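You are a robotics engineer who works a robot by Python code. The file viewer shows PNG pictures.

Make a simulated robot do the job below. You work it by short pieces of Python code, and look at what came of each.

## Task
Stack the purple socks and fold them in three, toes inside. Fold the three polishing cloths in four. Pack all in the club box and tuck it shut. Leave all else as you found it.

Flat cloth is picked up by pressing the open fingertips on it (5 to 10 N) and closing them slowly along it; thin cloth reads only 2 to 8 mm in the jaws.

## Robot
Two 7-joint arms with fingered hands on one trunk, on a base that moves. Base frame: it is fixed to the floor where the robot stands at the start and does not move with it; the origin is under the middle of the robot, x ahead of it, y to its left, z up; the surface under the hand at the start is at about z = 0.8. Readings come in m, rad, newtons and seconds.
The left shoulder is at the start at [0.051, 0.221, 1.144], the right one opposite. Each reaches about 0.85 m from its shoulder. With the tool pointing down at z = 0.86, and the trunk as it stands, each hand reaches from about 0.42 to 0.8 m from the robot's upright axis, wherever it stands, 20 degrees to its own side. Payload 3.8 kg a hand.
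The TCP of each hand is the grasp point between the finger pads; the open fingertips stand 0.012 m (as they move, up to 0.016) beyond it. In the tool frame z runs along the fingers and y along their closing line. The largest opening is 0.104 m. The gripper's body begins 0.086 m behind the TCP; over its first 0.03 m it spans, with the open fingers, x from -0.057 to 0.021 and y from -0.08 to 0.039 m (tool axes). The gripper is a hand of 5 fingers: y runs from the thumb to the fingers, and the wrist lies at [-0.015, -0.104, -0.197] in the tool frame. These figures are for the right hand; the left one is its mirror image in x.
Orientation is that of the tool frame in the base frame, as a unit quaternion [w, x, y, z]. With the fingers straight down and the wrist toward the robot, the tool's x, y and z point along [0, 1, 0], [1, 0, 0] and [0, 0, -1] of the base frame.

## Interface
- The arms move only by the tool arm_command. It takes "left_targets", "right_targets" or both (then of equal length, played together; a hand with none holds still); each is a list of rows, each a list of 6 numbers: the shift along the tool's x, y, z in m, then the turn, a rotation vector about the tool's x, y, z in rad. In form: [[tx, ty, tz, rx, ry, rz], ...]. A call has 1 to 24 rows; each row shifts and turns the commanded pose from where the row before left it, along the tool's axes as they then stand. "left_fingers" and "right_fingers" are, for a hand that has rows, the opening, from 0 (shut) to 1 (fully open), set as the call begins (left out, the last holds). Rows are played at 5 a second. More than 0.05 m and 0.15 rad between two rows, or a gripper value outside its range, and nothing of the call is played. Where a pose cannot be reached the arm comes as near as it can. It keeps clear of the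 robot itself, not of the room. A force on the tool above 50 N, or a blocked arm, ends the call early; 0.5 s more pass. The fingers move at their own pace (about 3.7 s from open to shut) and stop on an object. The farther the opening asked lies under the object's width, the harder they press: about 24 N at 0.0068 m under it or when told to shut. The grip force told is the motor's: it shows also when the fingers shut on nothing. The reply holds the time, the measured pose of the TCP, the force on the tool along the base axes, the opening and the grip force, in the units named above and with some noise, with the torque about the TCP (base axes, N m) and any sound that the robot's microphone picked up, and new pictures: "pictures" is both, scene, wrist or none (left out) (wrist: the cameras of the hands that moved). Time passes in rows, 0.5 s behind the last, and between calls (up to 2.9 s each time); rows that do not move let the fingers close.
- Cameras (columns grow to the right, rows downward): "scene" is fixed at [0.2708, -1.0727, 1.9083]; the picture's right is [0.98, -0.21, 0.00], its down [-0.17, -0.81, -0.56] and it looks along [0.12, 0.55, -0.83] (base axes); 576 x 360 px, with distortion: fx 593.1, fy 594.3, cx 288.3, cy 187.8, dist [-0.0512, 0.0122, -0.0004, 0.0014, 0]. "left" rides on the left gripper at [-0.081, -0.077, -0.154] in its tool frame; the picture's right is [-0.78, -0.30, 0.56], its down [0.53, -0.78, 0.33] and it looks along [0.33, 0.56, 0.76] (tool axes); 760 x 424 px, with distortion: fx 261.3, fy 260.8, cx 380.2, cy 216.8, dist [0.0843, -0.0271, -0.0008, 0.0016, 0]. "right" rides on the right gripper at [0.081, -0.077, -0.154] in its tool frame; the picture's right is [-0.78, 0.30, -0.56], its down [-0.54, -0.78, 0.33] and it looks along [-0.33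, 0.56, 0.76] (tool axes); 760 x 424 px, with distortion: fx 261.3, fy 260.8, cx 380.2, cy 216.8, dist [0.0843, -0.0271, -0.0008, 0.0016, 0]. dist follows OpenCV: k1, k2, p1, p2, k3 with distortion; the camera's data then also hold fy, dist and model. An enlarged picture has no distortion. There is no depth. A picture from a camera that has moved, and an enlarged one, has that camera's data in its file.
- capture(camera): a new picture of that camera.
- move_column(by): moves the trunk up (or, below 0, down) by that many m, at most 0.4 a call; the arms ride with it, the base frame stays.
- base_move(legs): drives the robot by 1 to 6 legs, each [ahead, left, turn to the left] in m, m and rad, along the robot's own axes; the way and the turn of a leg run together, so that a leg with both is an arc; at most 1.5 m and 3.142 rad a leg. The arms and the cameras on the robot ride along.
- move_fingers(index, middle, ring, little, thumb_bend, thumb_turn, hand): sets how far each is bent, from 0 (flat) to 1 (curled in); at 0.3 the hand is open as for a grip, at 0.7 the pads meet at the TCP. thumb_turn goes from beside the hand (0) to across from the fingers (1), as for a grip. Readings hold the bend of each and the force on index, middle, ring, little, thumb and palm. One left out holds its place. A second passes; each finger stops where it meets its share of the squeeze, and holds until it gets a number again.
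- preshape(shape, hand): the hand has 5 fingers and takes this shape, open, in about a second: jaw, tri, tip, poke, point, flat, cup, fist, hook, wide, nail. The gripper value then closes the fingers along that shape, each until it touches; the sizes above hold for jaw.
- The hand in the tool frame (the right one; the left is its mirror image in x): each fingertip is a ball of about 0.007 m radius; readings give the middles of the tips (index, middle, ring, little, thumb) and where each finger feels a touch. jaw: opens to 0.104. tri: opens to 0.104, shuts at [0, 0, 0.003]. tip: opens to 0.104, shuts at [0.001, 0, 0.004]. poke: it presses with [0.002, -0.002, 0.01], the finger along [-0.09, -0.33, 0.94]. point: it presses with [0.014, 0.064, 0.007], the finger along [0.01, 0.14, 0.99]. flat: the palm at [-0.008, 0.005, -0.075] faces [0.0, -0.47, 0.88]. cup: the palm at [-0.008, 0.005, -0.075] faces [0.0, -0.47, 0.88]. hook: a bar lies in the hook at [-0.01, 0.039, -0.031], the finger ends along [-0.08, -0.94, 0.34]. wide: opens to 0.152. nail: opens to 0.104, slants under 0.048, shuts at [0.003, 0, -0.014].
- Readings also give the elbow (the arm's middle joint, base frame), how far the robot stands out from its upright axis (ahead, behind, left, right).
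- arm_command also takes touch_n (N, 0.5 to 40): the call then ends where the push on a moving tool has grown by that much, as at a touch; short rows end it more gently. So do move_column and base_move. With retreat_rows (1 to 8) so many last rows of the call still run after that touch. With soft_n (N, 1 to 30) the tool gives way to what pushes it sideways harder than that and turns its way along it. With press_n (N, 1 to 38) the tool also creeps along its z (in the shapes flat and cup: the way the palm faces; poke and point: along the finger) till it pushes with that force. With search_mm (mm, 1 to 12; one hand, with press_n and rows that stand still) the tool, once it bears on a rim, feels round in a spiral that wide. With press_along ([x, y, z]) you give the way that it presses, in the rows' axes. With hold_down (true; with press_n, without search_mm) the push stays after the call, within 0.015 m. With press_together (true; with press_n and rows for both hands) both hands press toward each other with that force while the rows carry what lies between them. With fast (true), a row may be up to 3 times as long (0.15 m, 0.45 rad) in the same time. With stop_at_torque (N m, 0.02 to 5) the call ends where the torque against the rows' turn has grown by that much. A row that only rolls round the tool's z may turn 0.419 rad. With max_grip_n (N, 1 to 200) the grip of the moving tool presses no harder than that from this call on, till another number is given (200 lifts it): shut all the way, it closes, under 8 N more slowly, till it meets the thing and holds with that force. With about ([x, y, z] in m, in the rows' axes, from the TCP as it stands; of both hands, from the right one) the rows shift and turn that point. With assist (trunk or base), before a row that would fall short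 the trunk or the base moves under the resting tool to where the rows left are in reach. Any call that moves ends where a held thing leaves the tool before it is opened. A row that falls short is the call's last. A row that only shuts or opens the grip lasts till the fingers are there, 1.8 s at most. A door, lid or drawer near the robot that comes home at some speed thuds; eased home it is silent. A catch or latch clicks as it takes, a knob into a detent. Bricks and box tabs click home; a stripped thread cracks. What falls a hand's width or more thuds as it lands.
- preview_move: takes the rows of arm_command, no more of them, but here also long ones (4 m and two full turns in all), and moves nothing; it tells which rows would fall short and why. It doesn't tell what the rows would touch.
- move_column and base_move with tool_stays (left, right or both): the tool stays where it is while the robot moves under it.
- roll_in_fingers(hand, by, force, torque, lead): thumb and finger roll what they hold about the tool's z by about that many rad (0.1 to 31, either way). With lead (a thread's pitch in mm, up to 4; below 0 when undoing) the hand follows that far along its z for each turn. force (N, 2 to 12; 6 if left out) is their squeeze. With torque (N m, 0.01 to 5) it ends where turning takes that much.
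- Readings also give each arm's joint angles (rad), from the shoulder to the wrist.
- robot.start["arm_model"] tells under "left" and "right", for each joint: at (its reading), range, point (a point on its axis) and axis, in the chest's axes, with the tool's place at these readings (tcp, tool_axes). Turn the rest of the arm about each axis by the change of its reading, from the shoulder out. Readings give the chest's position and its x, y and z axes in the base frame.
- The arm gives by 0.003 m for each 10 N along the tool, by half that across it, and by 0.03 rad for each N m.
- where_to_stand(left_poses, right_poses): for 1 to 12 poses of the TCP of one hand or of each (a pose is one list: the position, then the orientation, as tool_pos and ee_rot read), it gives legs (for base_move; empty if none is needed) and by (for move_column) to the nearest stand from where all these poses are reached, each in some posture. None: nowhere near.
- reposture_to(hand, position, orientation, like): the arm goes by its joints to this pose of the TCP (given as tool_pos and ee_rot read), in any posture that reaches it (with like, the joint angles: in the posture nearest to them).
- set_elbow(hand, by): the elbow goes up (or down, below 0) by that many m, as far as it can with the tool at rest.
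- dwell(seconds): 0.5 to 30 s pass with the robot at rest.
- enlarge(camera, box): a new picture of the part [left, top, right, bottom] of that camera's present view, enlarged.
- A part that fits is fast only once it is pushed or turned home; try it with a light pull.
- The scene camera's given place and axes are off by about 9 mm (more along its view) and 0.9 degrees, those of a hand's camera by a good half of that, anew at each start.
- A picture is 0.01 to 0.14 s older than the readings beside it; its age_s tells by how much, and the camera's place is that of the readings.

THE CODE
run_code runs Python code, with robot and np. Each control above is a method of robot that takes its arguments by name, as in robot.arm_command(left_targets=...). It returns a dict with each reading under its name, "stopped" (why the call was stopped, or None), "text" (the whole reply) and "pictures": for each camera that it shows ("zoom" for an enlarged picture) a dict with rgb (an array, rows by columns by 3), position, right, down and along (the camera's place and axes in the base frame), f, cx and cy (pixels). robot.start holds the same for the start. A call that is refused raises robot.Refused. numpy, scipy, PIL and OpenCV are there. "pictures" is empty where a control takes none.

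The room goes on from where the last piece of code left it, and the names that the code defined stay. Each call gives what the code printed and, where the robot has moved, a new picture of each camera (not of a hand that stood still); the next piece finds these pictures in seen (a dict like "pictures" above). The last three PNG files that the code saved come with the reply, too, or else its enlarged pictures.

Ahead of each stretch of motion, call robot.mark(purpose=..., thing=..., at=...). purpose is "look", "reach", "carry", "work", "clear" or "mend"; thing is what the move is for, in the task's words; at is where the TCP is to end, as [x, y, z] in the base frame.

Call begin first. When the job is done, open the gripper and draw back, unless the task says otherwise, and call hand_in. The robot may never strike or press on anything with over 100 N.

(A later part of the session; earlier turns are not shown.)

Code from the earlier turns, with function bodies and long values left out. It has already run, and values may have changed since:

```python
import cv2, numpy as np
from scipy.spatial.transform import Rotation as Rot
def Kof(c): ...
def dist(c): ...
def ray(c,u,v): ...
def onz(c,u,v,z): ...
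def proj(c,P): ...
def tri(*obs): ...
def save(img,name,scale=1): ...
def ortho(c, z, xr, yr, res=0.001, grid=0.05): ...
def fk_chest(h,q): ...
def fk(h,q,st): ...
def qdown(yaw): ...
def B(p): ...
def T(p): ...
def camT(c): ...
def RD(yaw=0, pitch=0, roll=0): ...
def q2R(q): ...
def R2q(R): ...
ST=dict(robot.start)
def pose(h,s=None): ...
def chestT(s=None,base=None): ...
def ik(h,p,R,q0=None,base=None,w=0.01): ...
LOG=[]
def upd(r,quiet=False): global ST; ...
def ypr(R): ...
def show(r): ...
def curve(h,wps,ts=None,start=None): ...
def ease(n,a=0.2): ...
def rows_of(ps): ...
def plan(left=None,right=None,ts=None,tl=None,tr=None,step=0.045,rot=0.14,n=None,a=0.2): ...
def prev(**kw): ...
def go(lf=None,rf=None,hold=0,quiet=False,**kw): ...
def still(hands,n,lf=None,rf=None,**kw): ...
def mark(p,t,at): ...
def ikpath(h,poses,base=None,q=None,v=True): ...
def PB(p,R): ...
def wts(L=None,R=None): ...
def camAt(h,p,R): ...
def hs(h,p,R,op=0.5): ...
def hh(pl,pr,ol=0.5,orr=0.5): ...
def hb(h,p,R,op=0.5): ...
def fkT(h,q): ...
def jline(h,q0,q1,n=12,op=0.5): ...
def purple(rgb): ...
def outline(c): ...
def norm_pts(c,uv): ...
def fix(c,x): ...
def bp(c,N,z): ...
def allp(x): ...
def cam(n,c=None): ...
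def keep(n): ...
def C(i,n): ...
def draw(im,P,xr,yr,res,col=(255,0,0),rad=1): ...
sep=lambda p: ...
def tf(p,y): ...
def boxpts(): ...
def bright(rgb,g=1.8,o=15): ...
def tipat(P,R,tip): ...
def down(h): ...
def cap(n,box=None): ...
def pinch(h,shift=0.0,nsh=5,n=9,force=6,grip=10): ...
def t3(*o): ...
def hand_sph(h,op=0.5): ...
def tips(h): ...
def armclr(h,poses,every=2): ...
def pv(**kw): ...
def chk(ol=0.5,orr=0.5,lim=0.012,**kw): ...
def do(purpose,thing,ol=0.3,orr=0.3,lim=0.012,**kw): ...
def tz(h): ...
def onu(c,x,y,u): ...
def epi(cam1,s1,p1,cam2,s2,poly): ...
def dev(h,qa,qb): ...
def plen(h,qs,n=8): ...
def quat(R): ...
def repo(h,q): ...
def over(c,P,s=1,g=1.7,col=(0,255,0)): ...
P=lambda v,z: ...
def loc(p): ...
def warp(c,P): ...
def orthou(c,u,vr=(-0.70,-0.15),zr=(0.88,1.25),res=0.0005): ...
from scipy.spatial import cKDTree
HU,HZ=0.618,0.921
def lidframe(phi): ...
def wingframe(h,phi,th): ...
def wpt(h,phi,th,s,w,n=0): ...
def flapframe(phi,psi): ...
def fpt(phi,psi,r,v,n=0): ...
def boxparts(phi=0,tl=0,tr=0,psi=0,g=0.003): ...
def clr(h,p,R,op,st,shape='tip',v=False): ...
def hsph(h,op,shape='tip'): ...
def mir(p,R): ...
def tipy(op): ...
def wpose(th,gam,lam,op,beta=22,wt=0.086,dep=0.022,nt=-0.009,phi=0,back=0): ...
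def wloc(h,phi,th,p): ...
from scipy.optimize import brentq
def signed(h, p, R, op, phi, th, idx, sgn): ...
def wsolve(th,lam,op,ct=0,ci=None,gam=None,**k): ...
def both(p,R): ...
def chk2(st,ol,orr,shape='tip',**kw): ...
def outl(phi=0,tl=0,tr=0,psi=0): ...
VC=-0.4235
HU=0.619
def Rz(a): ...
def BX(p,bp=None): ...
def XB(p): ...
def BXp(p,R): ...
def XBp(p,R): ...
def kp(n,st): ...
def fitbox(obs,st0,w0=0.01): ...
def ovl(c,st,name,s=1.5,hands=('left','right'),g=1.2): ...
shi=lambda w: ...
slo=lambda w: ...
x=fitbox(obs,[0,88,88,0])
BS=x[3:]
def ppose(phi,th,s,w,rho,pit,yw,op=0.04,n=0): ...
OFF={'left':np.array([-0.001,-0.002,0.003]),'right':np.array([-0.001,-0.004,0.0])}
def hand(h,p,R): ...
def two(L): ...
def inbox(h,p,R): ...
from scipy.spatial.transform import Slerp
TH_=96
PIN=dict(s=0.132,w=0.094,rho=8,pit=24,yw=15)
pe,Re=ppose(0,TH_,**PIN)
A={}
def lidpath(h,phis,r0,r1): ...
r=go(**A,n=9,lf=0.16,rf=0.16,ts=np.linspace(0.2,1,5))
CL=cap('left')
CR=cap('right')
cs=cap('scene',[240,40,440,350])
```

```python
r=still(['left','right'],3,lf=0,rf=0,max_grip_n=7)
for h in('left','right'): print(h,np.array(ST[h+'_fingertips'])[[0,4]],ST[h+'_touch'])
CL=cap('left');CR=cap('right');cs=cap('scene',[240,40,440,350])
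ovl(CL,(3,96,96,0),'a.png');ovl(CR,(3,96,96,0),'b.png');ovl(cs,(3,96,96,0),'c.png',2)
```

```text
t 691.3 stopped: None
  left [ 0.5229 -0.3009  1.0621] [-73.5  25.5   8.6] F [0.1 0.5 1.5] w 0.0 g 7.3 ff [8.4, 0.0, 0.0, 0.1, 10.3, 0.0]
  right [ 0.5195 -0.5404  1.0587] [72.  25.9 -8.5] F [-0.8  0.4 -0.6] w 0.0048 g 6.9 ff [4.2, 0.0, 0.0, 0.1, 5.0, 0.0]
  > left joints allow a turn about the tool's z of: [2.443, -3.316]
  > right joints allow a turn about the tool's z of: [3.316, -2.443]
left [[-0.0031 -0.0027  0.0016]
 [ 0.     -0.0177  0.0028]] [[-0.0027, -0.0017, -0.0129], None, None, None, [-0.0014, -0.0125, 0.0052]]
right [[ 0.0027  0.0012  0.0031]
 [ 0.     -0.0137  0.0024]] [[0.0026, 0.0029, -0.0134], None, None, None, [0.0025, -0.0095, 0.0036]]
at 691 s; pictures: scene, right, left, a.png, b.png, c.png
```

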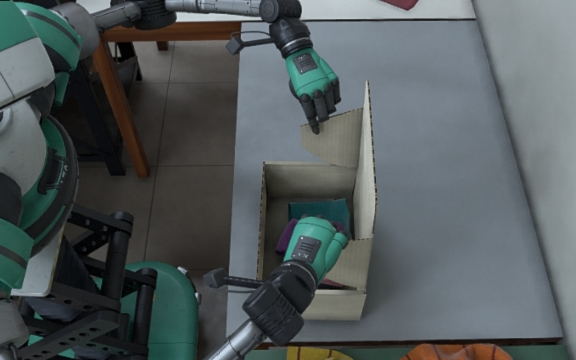

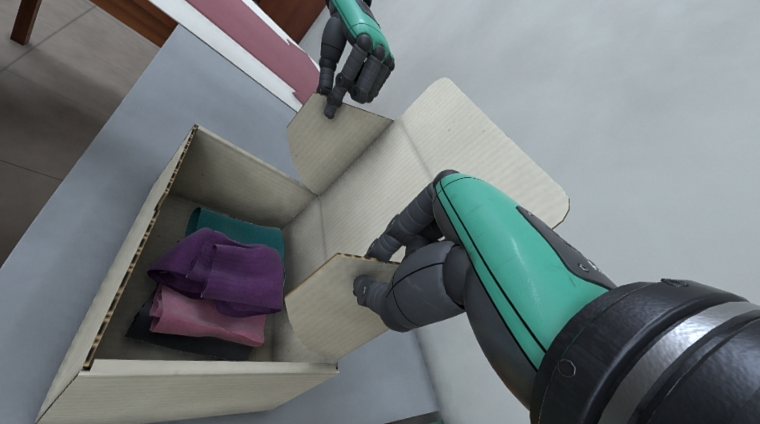

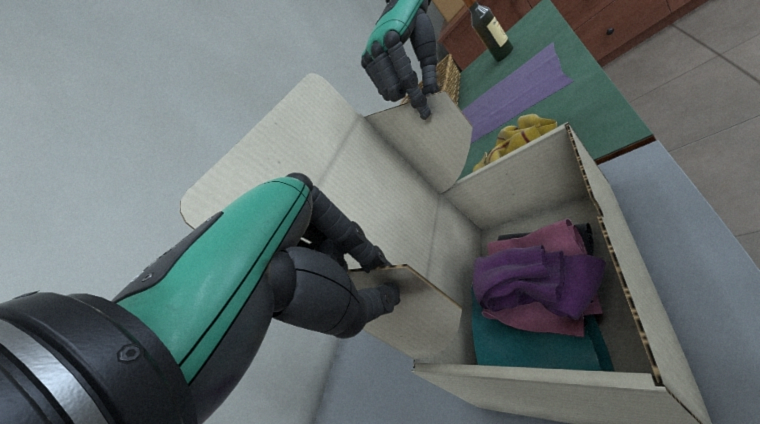

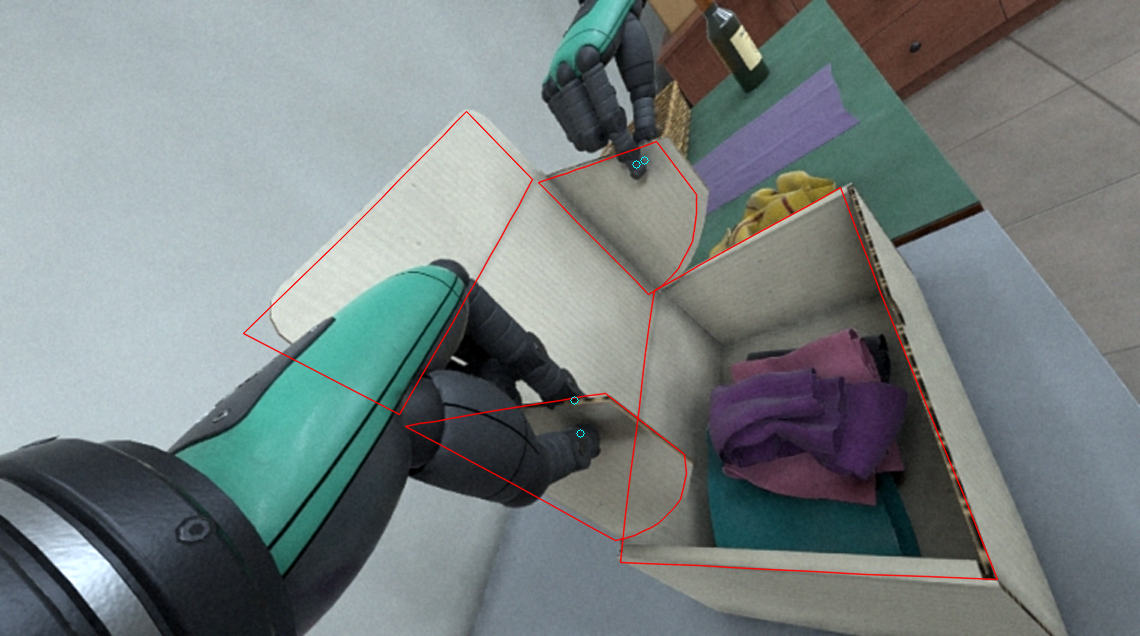

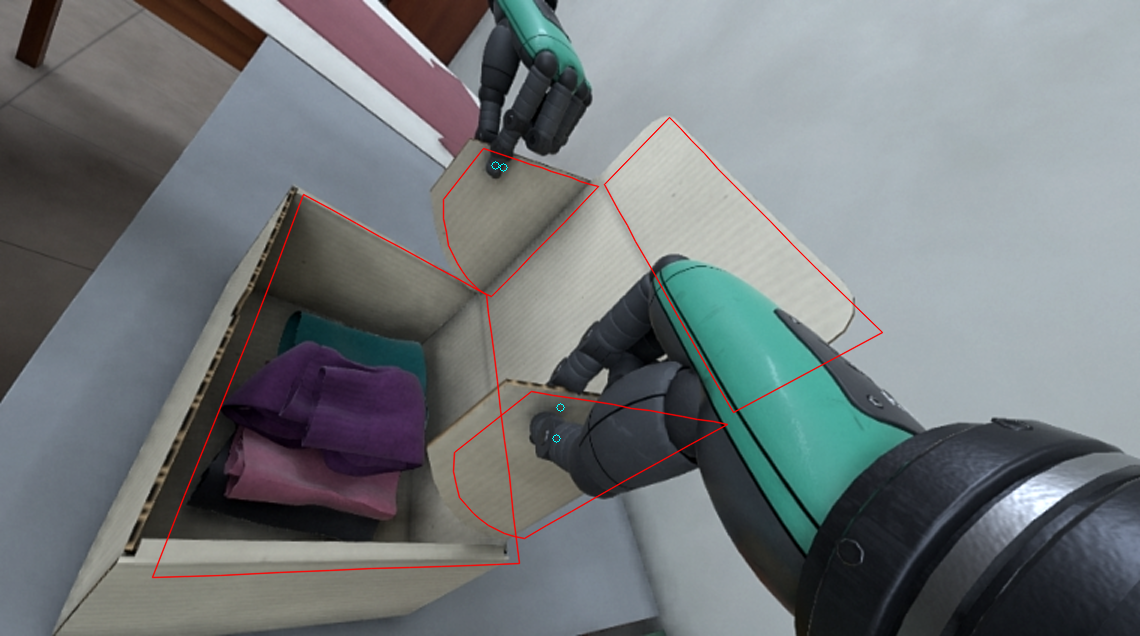

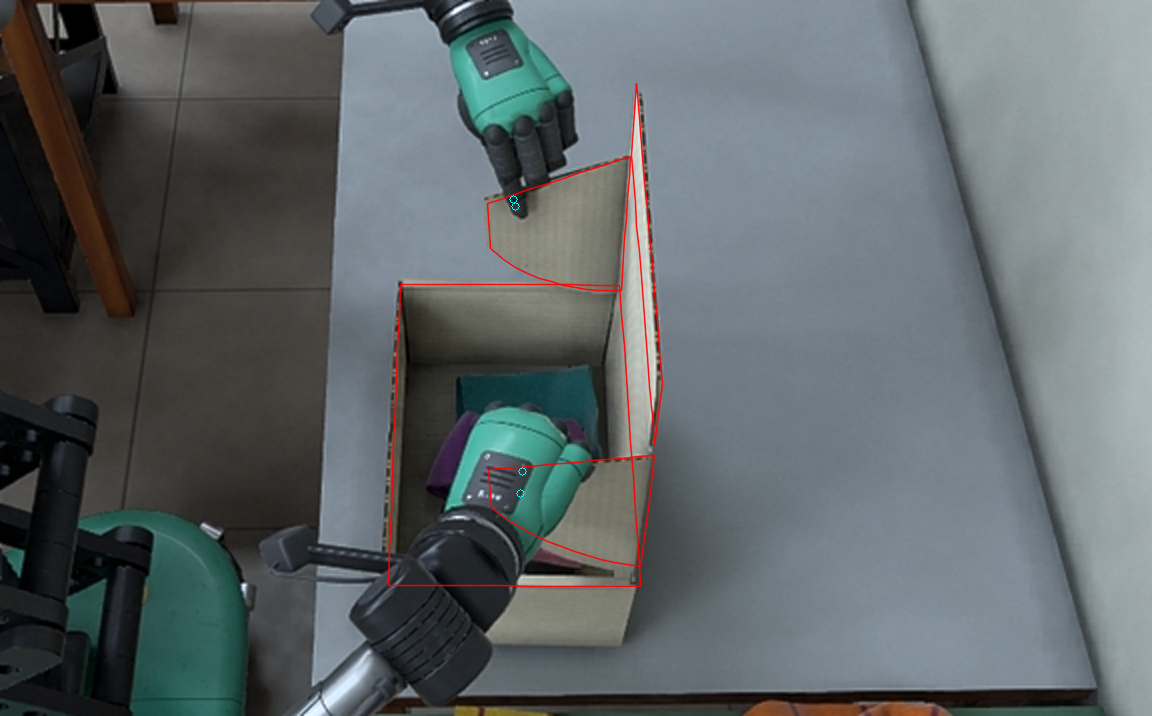

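```python
obs=[('LF',cs,2,399,282),('RR',cs,2,635,582),('lt',cs,2,486,200),('lb',cs,2,488,245),('cr',cs,2,651,452),
('rt',CL,1.5,668,138),('rb',CL,1.5,708,189),('lt',CL,1.5,610,397),('lb',CL,1.5,693,465),('RF',CL,1.5,850,184),('LF',CL,1.5,994,580),('lt',CR,1.5,471,141),('lb',CR,1.5,431,189),('LF',CR,1.5,294,187)]
x=fitbox(obs,[3,96,96,0]);BS=x[3:];BP=x[:3].copy()
for h in('left','right'): print(h,[wloc(h,BS[0],BS[1 if h=='left' else 2],XB(t)) for t in tips(h)])
def about(p,R,c,ax,deg):
    Q=Rot.from_rotvec(np.array(ax)*np.radians(deg)).as_matrix();return c+Q@(p-c),Q@R
def hinge(): return BX(np.array([HU,VC,HZ])),Rz(BP[2])@np.array([0,-1.,0])
def swing(h,dphi,piv=0,n=8,dv=0):
    p,R=pose(h);c=tips(h).mean(0);H,ax=hinge();L=[]
    for f in np.linspace(1/n,1,n):
        a,b=about(p,R,c,ax,piv*f);a,b=about(a,b,H,ax,dphi*f);L.append((a+[0,dv*f,0],b))
    return L
A=dict(left=swing('left',39.5,0),right=swing('right',39.5,-16))
for h in A: ikpath(h,A[h])
pv(**A)
```

```text
BP [-0.0062  0.0062 -1.1515] phi,tl,tr,psi [ 3.9 93.5 94.7  0. ] res mm [('LF', 1.7), ('RR', 2.9), ('lt', 4.3), ('lb', 3.6), ('cr', 5.1), ('rt', 3.7), ('rb', 3.0), ('lt', 2.6), ('lb', 1.2), ('RF', 2.8), ('LF', 3.2), ('lt', 3.9), ('lb', 6.1), ('LF', 5.0)]
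left [array([0.144, 0.086, 0.01 ]), array([ 0.137,  0.087, -0.004])]
right [array([0.141, 0.083, 0.005]), array([ 0.136,  0.084, -0.009])]
left [ 0.5111 -0.3006  1.0536] [-75.8  26.9  13.9] err 0.0000 0.000 [ 1.07  0.99 -0.78  1.81  1.87 -0.88 -0.83] elb [0.17 0.03 1.09] wr [ 0.43 -0.13  1.18]
left [ 0.5001 -0.3004  1.0442] [-78.3  28.1  19.3] err 0.0000 0.000 [ 0.99  1.05 -0.76  1.9   1.87 -0.77 -0.9 ] elb [0.15 0.04 1.08] wr [ 0.41 -0.13  1.16]
left [ 0.4899 -0.3002  1.0338] [-81.   29.1  24.8] err 0.0000 0.000 [ 0.9   1.11 -0.73  1.98  1.87 -0.66 -0.98] elb [0.13 0.05 1.08] wr [ 0.39 -0.13  1.14]
left [ 0.4807 -0.3     1.0226] [-83.7  29.9  30.4] err 0.0000 0.000 [ 0.8   1.16 -0.71  2.05  1.89 -0.55 -1.09] elb [0.11 0.06 1.08] wr [ 0.37 -0.13  1.12]
left [ 0.4724 -0.2999  1.0107] [-86.6  30.4  36.1] err 0.0000 0.000 [ 0.68  1.2  -0.67  2.1   1.93 -0.45 -1.24] elb [0.09 0.06 1.08] wr [ 0.36 -0.13  1.1 ]
left [ 0.4652 -0.2997  0.9981] [-89.5  30.7  41.8] err 0.0000 0.000 [ 0.54  1.21 -0.6   2.13  2.   -0.37 -1.43] elb [0.08 0.07 1.07] wr [ 0.34 -0.13  1.08]
left [ 0.4591 -0.2996  0.9849] [-92.4  30.7  47.6] err 0.0000 0.000 [ 0.36  1.17 -0.48  2.15  2.06 -0.33 -1.64] elb [0.06 0.06 1.05] wr [ 0.33 -0.13  1.06]
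left [ 0.4542 -0.2995  0.9712] [-95.3  30.5  53.3] err 0.0000 0.000 [ 0.18  1.08 -0.35  2.15  2.1  -0.34 -1.85] elb [0.05 0.05 1.03] wr [ 0.32 -0.13  1.03]
right [ 0.5082 -0.5401  1.0503] [ 73.4  26.7 -11.7] err 0.0000 0.000 [ 1.03  0.99 -0.74  1.84  1.82 -0.88 -0.75] elb [ 0.17 -0.88  1.08] wr [ 0.43 -0.71  1.18]
right [ 0.4976 -0.5399  1.041 ] [ 74.8  27.5 -14.9] err 0.0000 0.000 [ 0.97  1.04 -0.73  1.91  1.81 -0.8  -0.79] elb [ 0.15 -0.89  1.08] wr [ 0.41 -0.71  1.17]
right [ 0.4879 -0.5397  1.0308] [ 76.3  28.2 -18.1] err 0.0000 0.000 [ 0.9   1.09 -0.72  1.98  1.81 -0.72 -0.83] elb [ 0.14 -0.89  1.08] wr [ 0.4  -0.71  1.15]
right [ 0.4791 -0.5396  1.0198] [ 77.9  28.8 -21.4] err 0.0000 0.000 [ 0.84  1.13 -0.71  2.03  1.8  -0.64 -0.88] elb [ 0.12 -0.9   1.08] wr [ 0.38 -0.71  1.14]
right [ 0.4713 -0.5394  1.0081] [ 79.5  29.3 -24.7] err 0.0000 0.000 [ 0.77  1.17 -0.7   2.08  1.81 -0.56 -0.94] elb [ 0.11 -0.91  1.08] wr [ 0.37 -0.71  1.12]
right [ 0.4645 -0.5393  0.9958] [ 81.2  29.7 -28. ] err 0.0000 0.000 [ 0.7   1.2  -0.69  2.11  1.81 -0.48 -1.02] elb [ 0.1  -0.91  1.08] wr [ 0.36 -0.71  1.1 ]
right [ 0.4588 -0.5391  0.983 ] [ 82.8  30.1 -31.4] err 0.0000 0.000 [ 0.62  1.22 -0.68  2.14  1.83 -0.4  -1.12] elb [ 0.09 -0.91  1.08] wr [ 0.35 -0.71  1.08]
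right [ 0.4542 -0.5391  0.9698] [ 84.5  30.3 -34.8] err 0.0000 0.000 [ 0.54  1.23 -0.66  2.15  1.87 -0.34 -1.24] elb [ 0.08 -0.91  1.08] wr [ 0.34 -0.71  1.06]
7 rows: every row is in reach
at 692 s; pictures: scene
```

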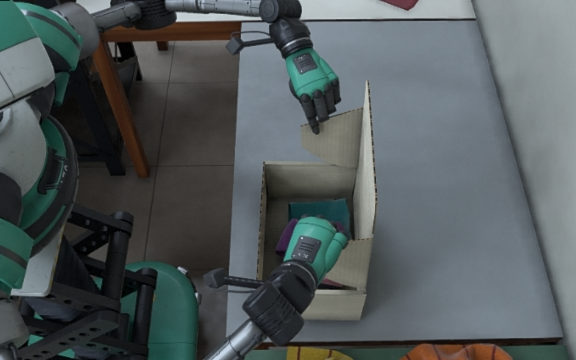

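```python
A=dict(left=swing('left',26,0,dv=-0.004),right=swing('right',26,-11,dv=0.004))
mark('work','club box',A['right'][-1][0])
r=go(**A,step=0.011)
for h in('left','right'): print(h,np.array(ST[h+'_fingertips'])[[0,4]],ST[h+'_touch'],ST[h+'_joint angles'])
CL=cap('left');CR=cap('right');cs=cap('scene',[240,40,440,350])
ovl(CL,(30,97,97,0),'a.png');ovl(CR,(30,97,97,0),'b.png');ovl(cs,(30,97,97,0),'c.png',2)
```

```text
t 693.6 stopped: None
  left [ 0.4705 -0.304   1.0075] [-87.3  30.8  37.9] F [0.5 0.3 1.5] w 0.0036 g 6.9 ff [6.9, 0.1, 0.0, 0.0, 7.6, 0.0]
  right [ 0.469  -0.5356  1.006 ] [ 79.7  29.2 -25.1] F [-1.5  0.2  0.9] w 0.0044 g 7.0 ff [5.5, 0.0, 0.0, 0.0, 6.2, 0.0]
  > left joints allow a turn about the tool's z of: [4.014, -0.175]
  > right joints allow a turn about the tool's z of: [0.175, -2.967]
left [[-0.0039 -0.0023  0.0016]
 [-0.001  -0.0158  0.0031]] [[-0.0025, -0.0066, -0.0009], None, None, None, [-0.0017, -0.0115, 0.0052]] [0.668, 1.204, -0.679, 2.115, 1.929, -0.405, -1.264]
right [[ 0.0027  0.0012  0.0031]
 [-0.0013 -0.0127  0.0025]] [[0.001, -0.0031, 0.001], None, None, None, [-0.0004, -0.0083, 0.0037]] [0.754, 1.166, -0.695, 2.091, 1.773, -0.555, -0.923]
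at 694 s; pictures: scene, right, left, a.png, b.png, c.png
```

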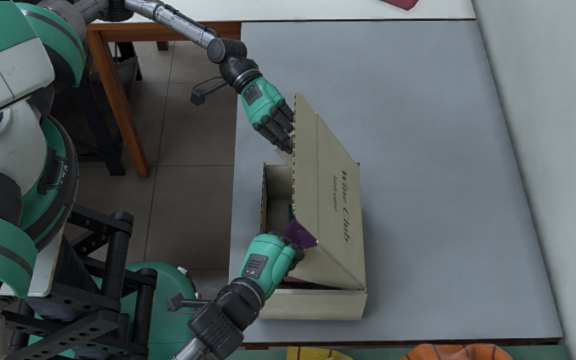

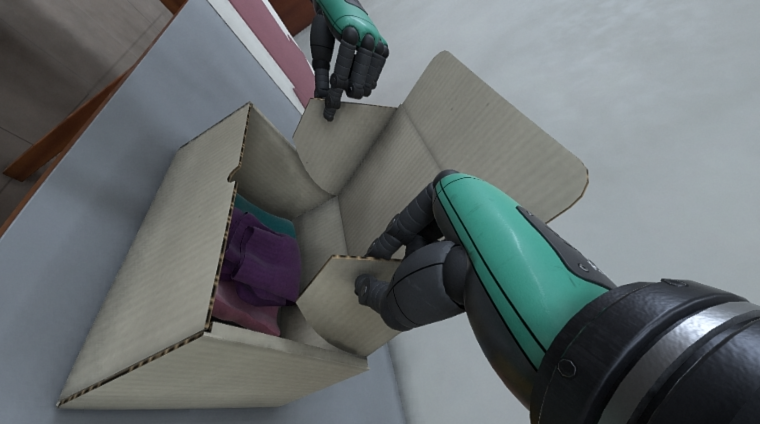

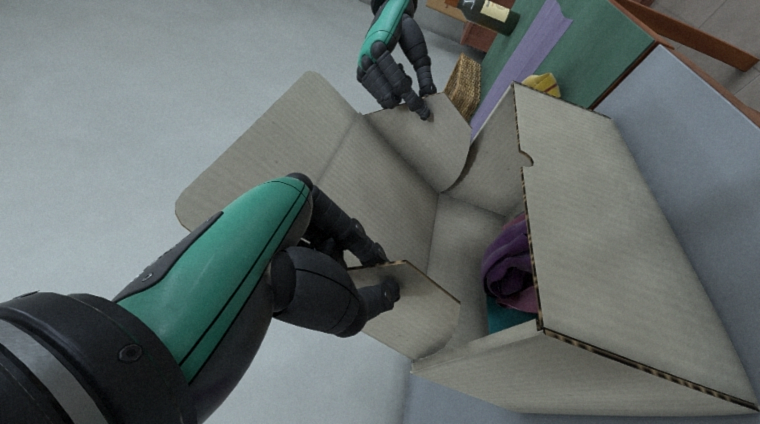

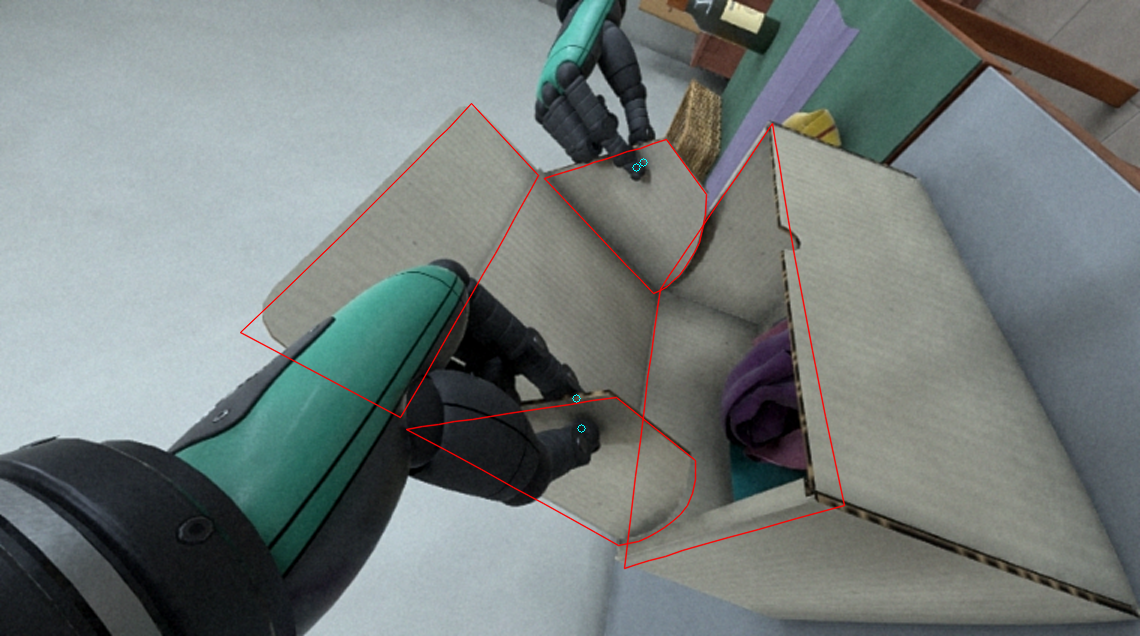

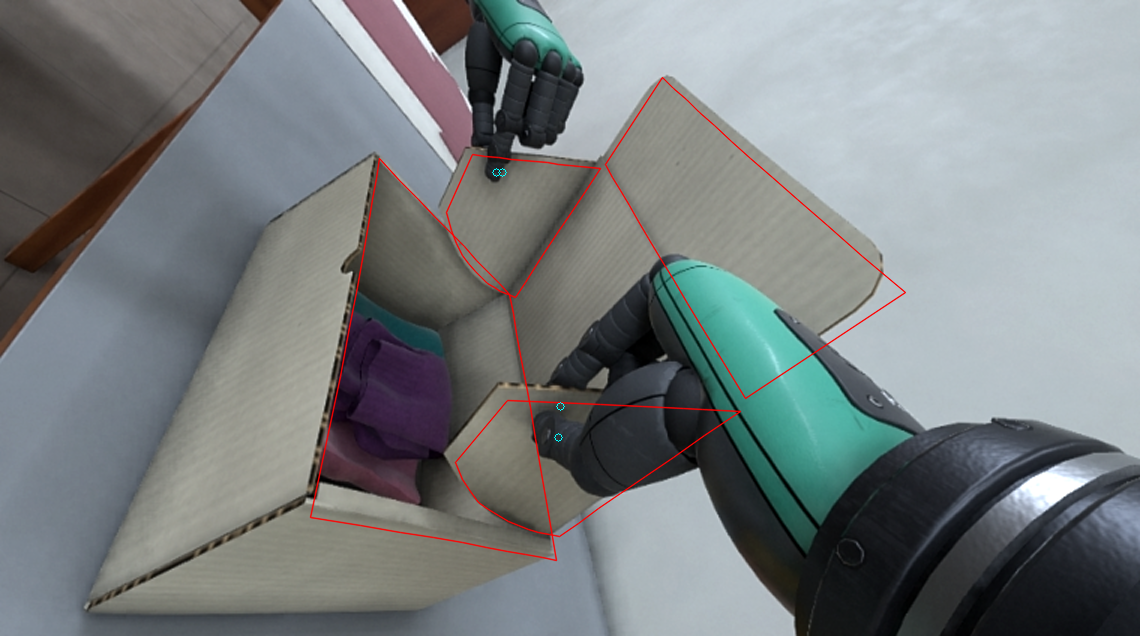

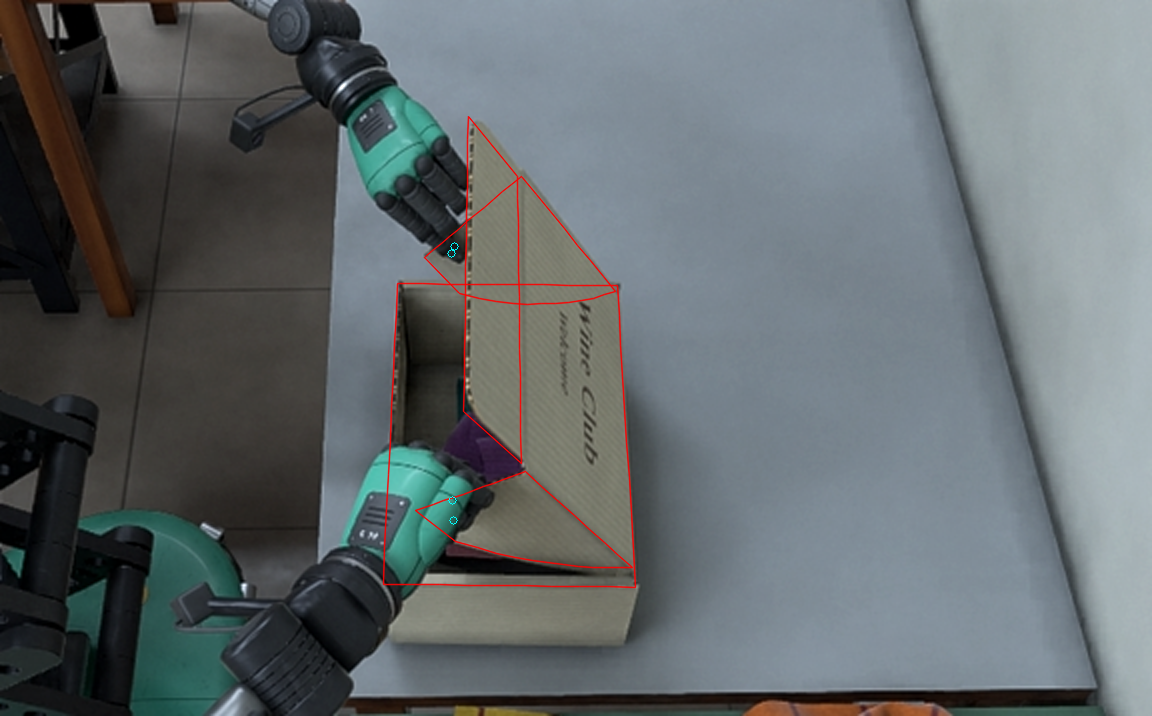

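```python
BP=np.array([-0.0045,0.0055,-0.9])
FS=cKDTree(np.vstack([boxparts(48,92,92,ps)['flap'] for ps in range(0,112,3)]))
def swing2(h,dphi,piv=0,dpit=0,dv=0,n=6):
    p,R=pose(h);c=tips(h).mean(0);H,ax=hinge();L=[]
    for f in np.linspace(1/n,1,n):
        a,b=about(p,R,c,R[:,0],-dpit*f);a,b=about(a,b,c,ax,piv*f);a,b=about(a,b,H,ax,dphi*f);L.append((a+[0,dv*f,0],b))
    return L
for piv,dpit in((0,0),(0,6),(-5,8),(5,6),(0,10)):
    L=swing2('left',18,piv,dpit,0.007);p,R=inbox('left',*L[-1]);S=hsph('left',0.03);S[:7,1]-=np.linspace(0.009,0,7);Aa=S[:,:3]@R.T+p
    d=FS.query(Aa)[0]-S[:,3]-0.002;print(piv,dpit,ypr(R),'flap %.3f (%d)'%(d.min(),d.argmin()),clr('left',p,R,0.03,(48,92,92,0))['wall'],ikpath('left',L,v=False)[-1][0].round(2))
```

```text
0 0 [-97.1  30.2  58.8] flap -0.003 (10) (0.022, 37) [ 0.05  0.97 -0.25  2.13  2.14 -0.39 -2.06]
0 6 [-103.2   33.2   62. ] flap 0.001 (10) (0.022, 37) [ 0.03  0.85 -0.18  2.05  2.24 -0.57 -2.21]
-5 8 [-102.    35.3   57.3] flap 0.000 (10) (0.022, 37) [ 0.08  0.89 -0.21  2.04  2.27 -0.59 -2.13]
5 6 [-106.3   31.9   67.7] flap 0.003 (16) (0.023, 37) [-0.    0.78 -0.14  2.04  2.24 -0.62 -2.34]
0 10 [-107.5   35.    64.4] flap 0.004 (10) (0.022, 37) [ 0.04  0.79 -0.16  2.    2.29 -0.68 -2.29]
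at 694 s; pictures: none, as the robot has not moved
```

```python
A=dict(left=swing2('left',18,-2,4,0.006),right=swing2('right',18,-7,0,-0.006))
if pv(**A):
    mark('work','club box',A['right'][-1][0])
    r=go(**A,step=0.010)
    for h in('left','right'): print(h,np.array(ST[h+'_fingertips'])[[0,4]],ST[h+'_touch'],ST[h+'_joint angles'])
    CL=cap('left');CR=cap('right');cs=cap('scene',[220,100,400,340])
    ovl(CL,(48,93,93,0),'a.png');ovl(CR,(48,93,93,0),'b.png');ovl(cs,(48,93,93,0),'c.png',2)
```

```text
3 rows: every row is in reach
t 695.5 stopped: None
  left [ 0.4503 -0.2972  0.9584] [-100.5   32.7   58.4] F [-0.1 -0.1  1.8] w 0.0036 g 6.9 ff [8.1, 0.1, 0.1, 0.0, 8.3, 0.0]
  right [ 0.4509 -0.5408  0.9577] [ 86.2  30.1 -38.6] F [-2.   0.7  1.4] w 0.004 g 7.1 ff [4.1, 0.1, 7.8, 0.1, 5.1, 0.0]
  > left joints allow a turn about the tool's z of: [4.189, -1.92]
  > right joints allow a turn about the tool's z of: [0.175, -4.189]
left [[-0.0044 -0.0008  0.0028]
 [ 0.0001 -0.0154  0.003 ]] [[-0.0031, 0.0014, -0.013], None, None, None, [-0.0023, -0.0116, 0.0057]] [0.066, 0.956, -0.244, 2.093, 2.26, -0.464, -2.152]
right [[ 0.0027  0.0012  0.0031]
 [-0.0013 -0.0127  0.0025]] [[0.0009, -0.0033, 0.0012], None, [-0.0321, 0.0138, -0.0316], None, [0.0004, -0.0079, 0.0042]] [0.435, 1.227, -0.609, 2.168, 1.892, -0.288, -1.358]
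at 695 s; pictures: scene, right, left, a.png, b.png, c.png
```

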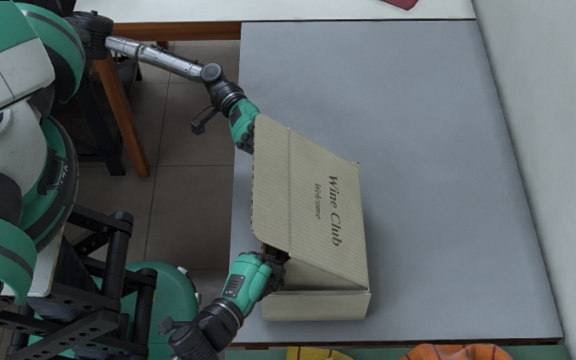

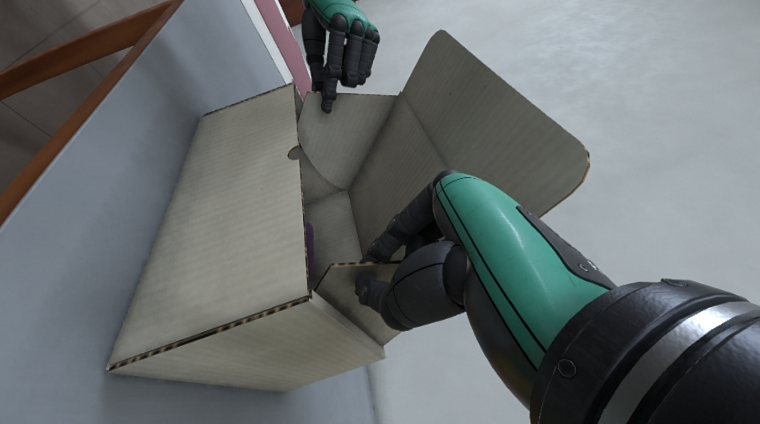

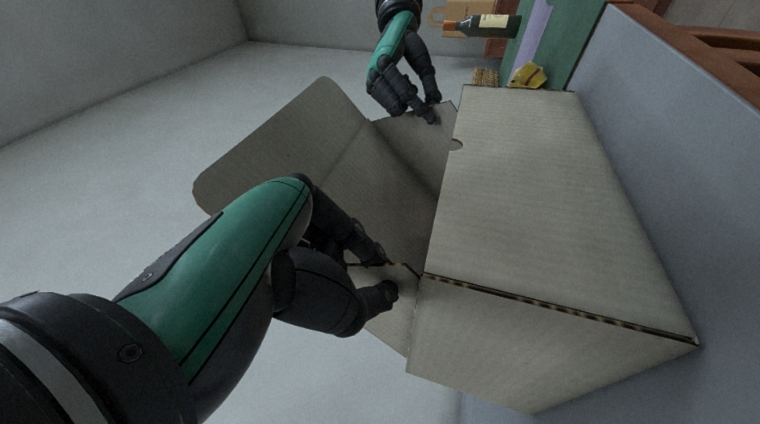

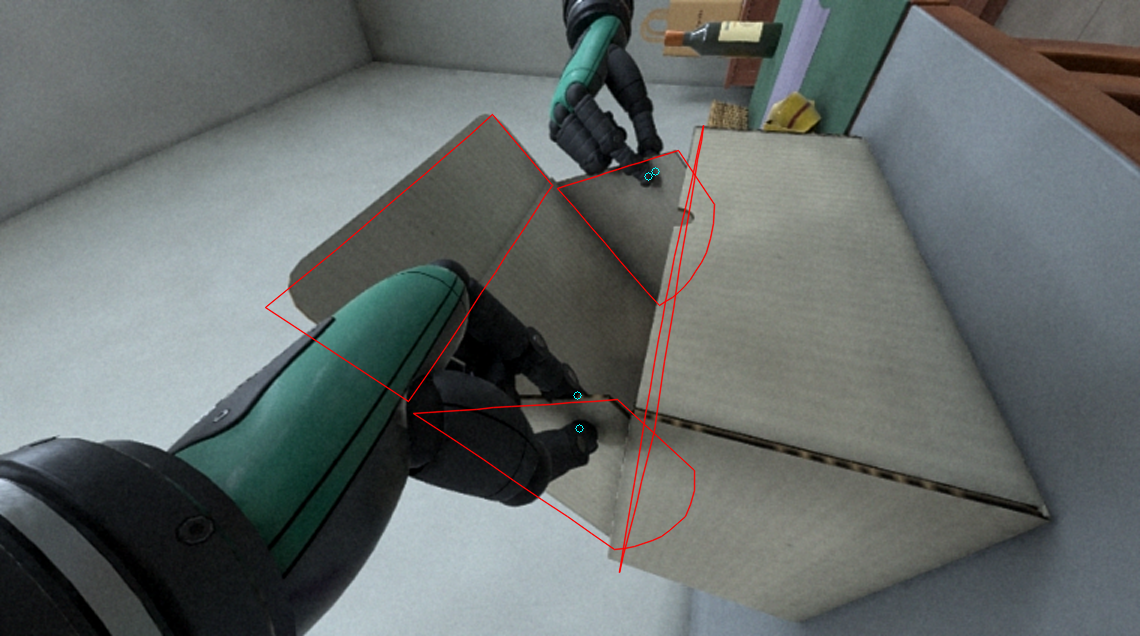

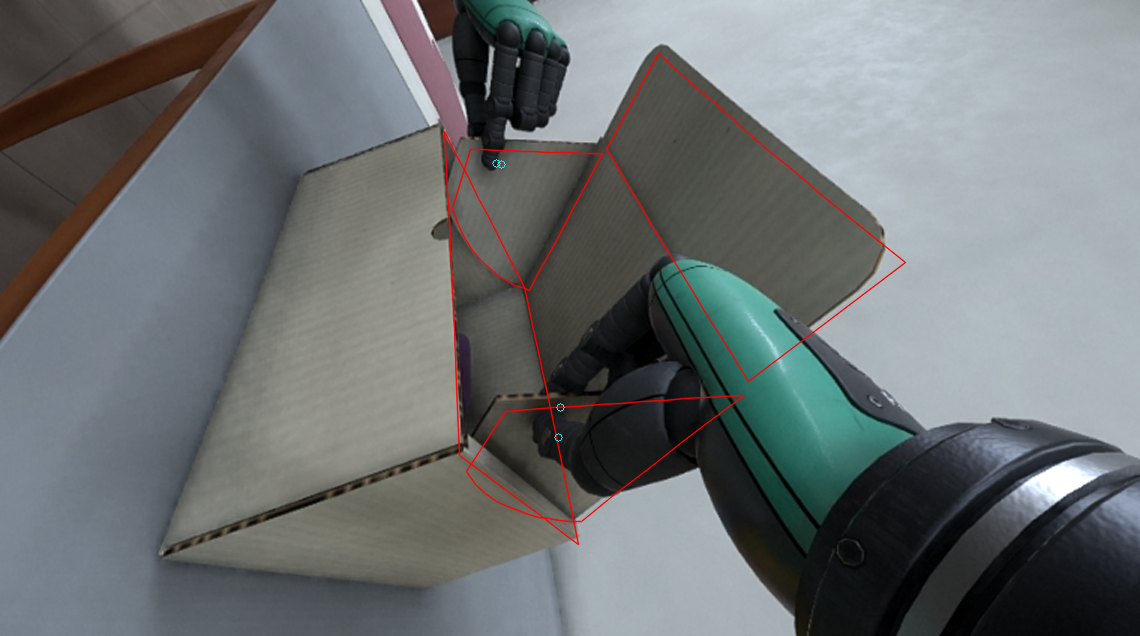

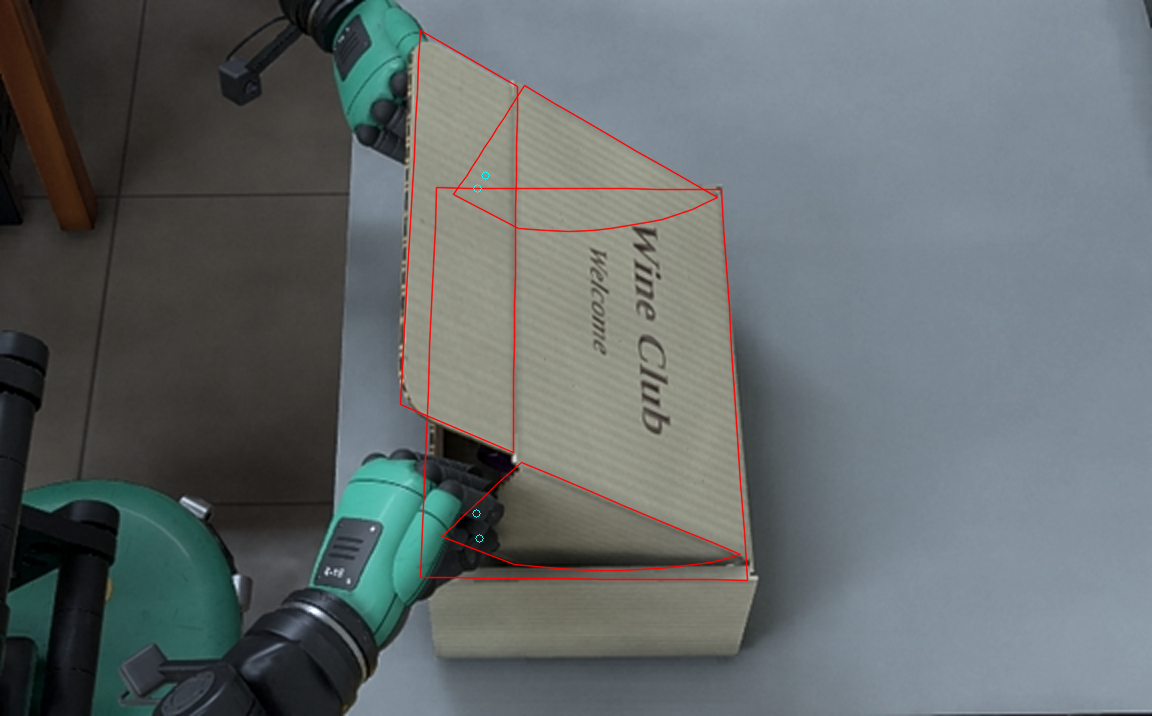

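```python
BP=np.array([-0.002,0.0055,-0.2]);PH=48.3
S=hsph('left',0.03);S[:7,1]-=np.linspace(0.009,0,7);p,R=inbox('left',*pose('left'));Aa=S[:,:3]@R.T+p
print([(ps,round(float((cKDTree(boxparts(PH,90,90,ps)['flap']).query(Aa)[0]-S[:,3]-0.002).min()),3)) for ps in range(40,115,10)])
OP=0.675;YW=15;V0=VC-0.008
def fpose(phi,psi,r=0.055,slack=0.002,pmin=10,off=0,yaw=YW,roll=0):
    tp=fpt(phi,psi,r,V0,-0.009-off);es,en=lidframe(phi)
    def mk(pt):
        R=RD(yaw,pt,roll);return tp-R@np.array([0,-tipy(OP),0.003]),R
    def gap(pt):
        p,R=mk(pt);F=np.array([[0.006,tipy(OP),0.004],[-0.011,tipy(OP),0.004],[-0.028,tipy(OP),0]])@R.T+p
        return (-(F-np.array([HU,VC,HZ]))@en).min()-0.009-slack
    pt=max(brentq(gap,-60,85),pmin);return mk(pt)
q=None
for ph,ps in[(PH,0),(PH,20),(PH,40),(PH,60),(PH,78),(PH+2,95),(PH+6,109),(62,109),(69,109)]:
    p,R=fpose(ph,ps);idx=p+R@[0.006,tipy(OP),0.004]
    q,e1,e2,pts=ik('right',*hand('right',p,R),q)
    print(ph,ps,p.round(3),ypr(R),'idx s %.3f'%((idx-[HU,VC,HZ])@lidframe(ph)[0]),{k:v for k,v in clr('right',p,R,OP,(ph,90,90,ps),'jaw').items() if k in('lid','flap','wall')},'hh %.3f'%hh(pose('left'),hand('right',p,R),0.03,OP),q.round(2),'%.3f'%e1,pts[5].round(2))
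p0,R0=pose('right');PRE=hand('right',*fpose(PH,0,off=0.022))
W=[(p0-0.02*R0[:,2],R0),(p0-0.045*R0[:,2]+[-0.003,-0.004,0],R0),(np.array([0.385,-0.625,1.045]),RD(72,25,-24)),(np.array([0.42,-0.585,1.145]),RD(45,16,-9)),(PRE[0]+[-0.008,-0.035,0.025],RD(22,11,-1)),PRE]
def chk3(h,L,op,st,shape='tip',**kw):
    RW,PS=plan(**{h:L},**kw);C=[clr(h,*inbox(h,p,R),op(i) if callable(op) else op,st,shape) for i,(p,R) in enumerate(PS[h])]
    print(h,len(C)-1,'rows');
    for k in C[0]: print('  ',k,[c[k][0] for c in C])
chk3('right',W,lambda i:min(0.2+0.055*i,OP),(PH,90,90,0));pv(right=W);_=ikpath('right',W)
```

```text
[(40, 0.016), (50, 0.013), (60, 0.01), (70, 0.004), (80, 0.003), (90, -0.001), (100, 0.002), (110, 0.007)]
48.3 0 [ 0.483 -0.421  1.1  ] [15. 10.  0.] idx s 0.193 {'lid': (0.048, 40), 'flap': (-0.001, 40), 'wall': (0.162, 40)} hh 0.146 [ 1.28  0.35 -0.83  1.96  0.63 -1.76  0.81] 0.000 [ 0.35 -0.47  1.28]
48.3 20 [ 0.47  -0.421  1.085] [15. 10.  0.] idx s 0.193 {'lid': (0.043, 0), 'flap': (-0.001, 40), 'wall': (0.147, 40)} hh 0.136 [ 1.24  0.37 -0.85  2.02  0.61 -1.77  0.84] 0.000 [ 0.34 -0.47  1.26]
48.3 40 [ 0.463 -0.421  1.067] [15. 10.  0.] idx s 0.186 {'lid': (0.024, 0), 'flap': (-0.001, 40), 'wall': (0.129, 40)} hh 0.125 [ 1.2   0.39 -0.87  2.06  0.59 -1.75  0.86] 0.000 [ 0.33 -0.47  1.24]
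48.3 60 [ 0.463 -0.421  1.048] [15. 10.  0.] idx s 0.174 {'lid': (0.009, 0), 'flap': (-0.001, 40), 'wall': (0.109, 40)} hh 0.117 [ 1.16  0.41 -0.89  2.07  0.56 -1.71  0.87] 0.000 [ 0.33 -0.47  1.22]
48.3 78 [ 0.468 -0.421  1.031] [15.  10.4  0. ] idx s 0.159 {'lid': (0.001, 0), 'flap': (-0.001, 40), 'wall': (0.093, 40)} hh 0.111 [ 1.13  0.42 -0.91  2.07  0.52 -1.67  0.87] 0.000 [ 0.34 -0.47  1.21]
50.3 95 [ 0.474 -0.421  1.016] [15.  16.4 -0. ] idx s 0.148 {'lid': (0.001, 0), 'flap': (-0.001, 40), 'wall': (0.074, 40)} hh 0.108 [ 1.06  0.48 -0.95  2.13  0.4  -1.56  0.91] 0.000 [ 0.32 -0.47  1.18]
54.3 109 [ 0.479 -0.421  0.997] [15.  19.3  0. ] idx s 0.133 {'lid': (0.001, 0), 'flap': (-0.001, 40), 'wall': (0.055, 40)} hh 0.108 [ 1.01  0.51 -0.99  2.13  0.31 -1.47  0.93] 0.000 [ 0.32 -0.48  1.15]
62 109 [ 0.471 -0.422  0.978] [15.  26.4  0. ] idx s 0.132 {'lid': (0.001, 0), 'flap': (-0.001, 40), 'wall': (0.03, 40)} hh 0.100 [ 0.92  0.57 -1.05  2.21  0.1  -1.37  1.02] 0.000 [ 0.3  -0.48  1.11]
69 109 [ 0.465 -0.423  0.959] [15.  32.8 -0. ] idx s 0.132 {'lid': (0.001, 0), 'flap': (-0.001, 40), 'wall': (0.007, 40)} hh 0.096 [ 0.83  0.62 -1.11  2.24 -0.12 -1.27  1.11] 0.000 [ 0.28 -0.49  1.07]
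right 17 rows
   lid [0.021, 0.023, 0.031, 0.051, 0.064, 0.077, 0.08, 0.082, 0.089, 0.099, 0.101, 0.097, 0.094, 0.085, 0.08, 0.07, 0.059, 0.055]
   wl [0.224, 0.224, 0.227, 0.239, 0.268, 0.299, 0.306, 0.301, 0.296, 0.289, 0.28, 0.261, 0.232, 0.203, 0.179, 0.16, 0.146, 0.142]
   wr [-0.009, -0.005, 0.004, 0.028, 0.048, 0.074, 0.083, 0.085, 0.093, 0.103, 0.105, 0.102, 0.098, 0.098, 0.113, 0.124, 0.129, 0.132]
   flap [0.017, 0.017, 0.02, 0.031, 0.052, 0.057, 0.049, 0.035, 0.035, 0.048, 0.056, 0.051, 0.029, 0.029, 0.035, 0.031, 0.024, 0.021]
   wall [0.019, 0.021, 0.03, 0.047, 0.081, 0.119, 0.142, 0.167, 0.189, 0.205, 0.21, 0.205, 0.204, 0.204, 0.204, 0.195, 0.184, 0.181]
17 rows: every row is in reach
right [ 0.4379 -0.5478  0.9712] [ 86.2  30.1 -38.6] err 0.0000 0.000 [ 0.37  1.3  -0.54  2.22  1.98 -0.27 -1.39] elb [ 0.06 -0.92  1.09] wr [ 0.32 -0.71  1.06]
right [ 0.4187 -0.5606  0.9881] [ 86.2  30.1 -38.6] err 0.0001 0.000 [ 0.1   1.41 -0.25  2.3   2.18 -0.24 -1.53] elb [ 0.04 -0.93  1.12] wr [ 0.3  -0.73  1.08]
right [ 0.385 -0.625  1.045] [ 72.  25. -24.] err 0.0001 0.000 [ 0.7   1.91 -0.69  2.39  2.7  -0.32 -1.5 ] elb [-0.01 -0.93  1.25] wr [ 0.27 -0.77  1.17]
right [ 0.42  -0.585  1.145] [45. 16. -9.] err 0.0000 0.000 [ 0.23  2.49  0.1   2.26  2.84 -0.28 -0.63] elb [ 0.02 -0.82  1.41] wr [ 0.3  -0.68  1.31]
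right [ 0.4867 -0.4543  1.1411] [22. 11. -1.] err 0.0001 0.001 [-0.52  2.55  0.97  1.95  1.56 -0.78  1.03] elb [ 0.18 -0.79  1.37] wr [ 0.36 -0.52  1.32]
right [ 0.4947 -0.4193  1.1161] [14.8 10.   0. ] err 0.0020 0.010 [-1.11  2.55  1.56  1.9   1.16 -1.25  1.15] elb [ 0.26 -0.78  1.26] wr [ 0.37 -0.47  1.29]
at 695 s; pictures: scene
```

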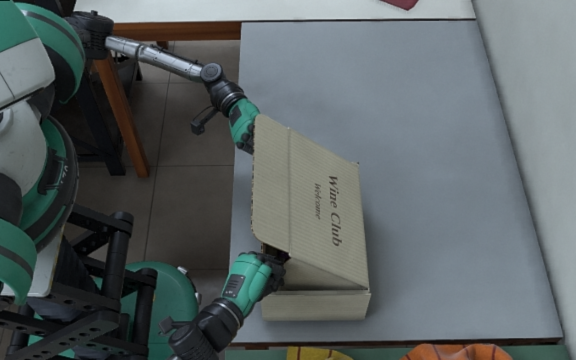

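```python
OP=0.57
PRE=hand('right',*fpose(PH,0,off=0.022))
qT=ik('right',*PRE,q0=[1.28,0.35,-0.83,1.96,0.63,-1.76,0.81])[0];print(qT.round(2))
print([ (l['right_joint angles'],np.round(l['right_elbow'],2)) for l in LOG[-9:] if 'right_elbow' in l])
```

```text
[ 1.32  0.33 -0.81  1.91  0.65 -1.76  0.79]
[([0.916, 1.283, -0.59, 2.056, 1.869, -0.888, -0.522], array([ 0.04, -0.94,  1.12])), ([0.822, 1.278, -0.646, 2.454, 0.859, -0.679, 0.559], array([ 0.04, -0.94,  1.11])), ([0.855, 1.117, -0.693, 2.454, 0.749, -0.813, 0.592], array([ 0.07, -0.93,  1.08])), ([0.773, 1.405, -0.613, 2.461, 0.918, -0.567, 0.538], array([ 0.01, -0.95,  1.13])), ([1.026, 1.005, -0.773, 1.988, 1.098, -0.675, 0.136], array([-0.01, -0.89,  1.08])), ([1.094, 0.941, -0.754, 1.758, 1.829, -0.951, -0.728], array([ 0.01, -0.89,  1.08])), ([1.094, 0.941, -0.756, 1.759, 1.826, -0.951, -0.724], array([ 0.01, -0.89,  1.08])), ([0.754, 1.166, -0.695, 2.091, 1.773, -0.555, -0.923], array([-0.07, -0.91,  1.08])), ([0.435, 1.227, -0.609, 2.168, 1.892, -0.288, -1.358], array([-0.11, -0.91,  1.07]))]
at 695 s; pictures: none, as the robot has not moved
```

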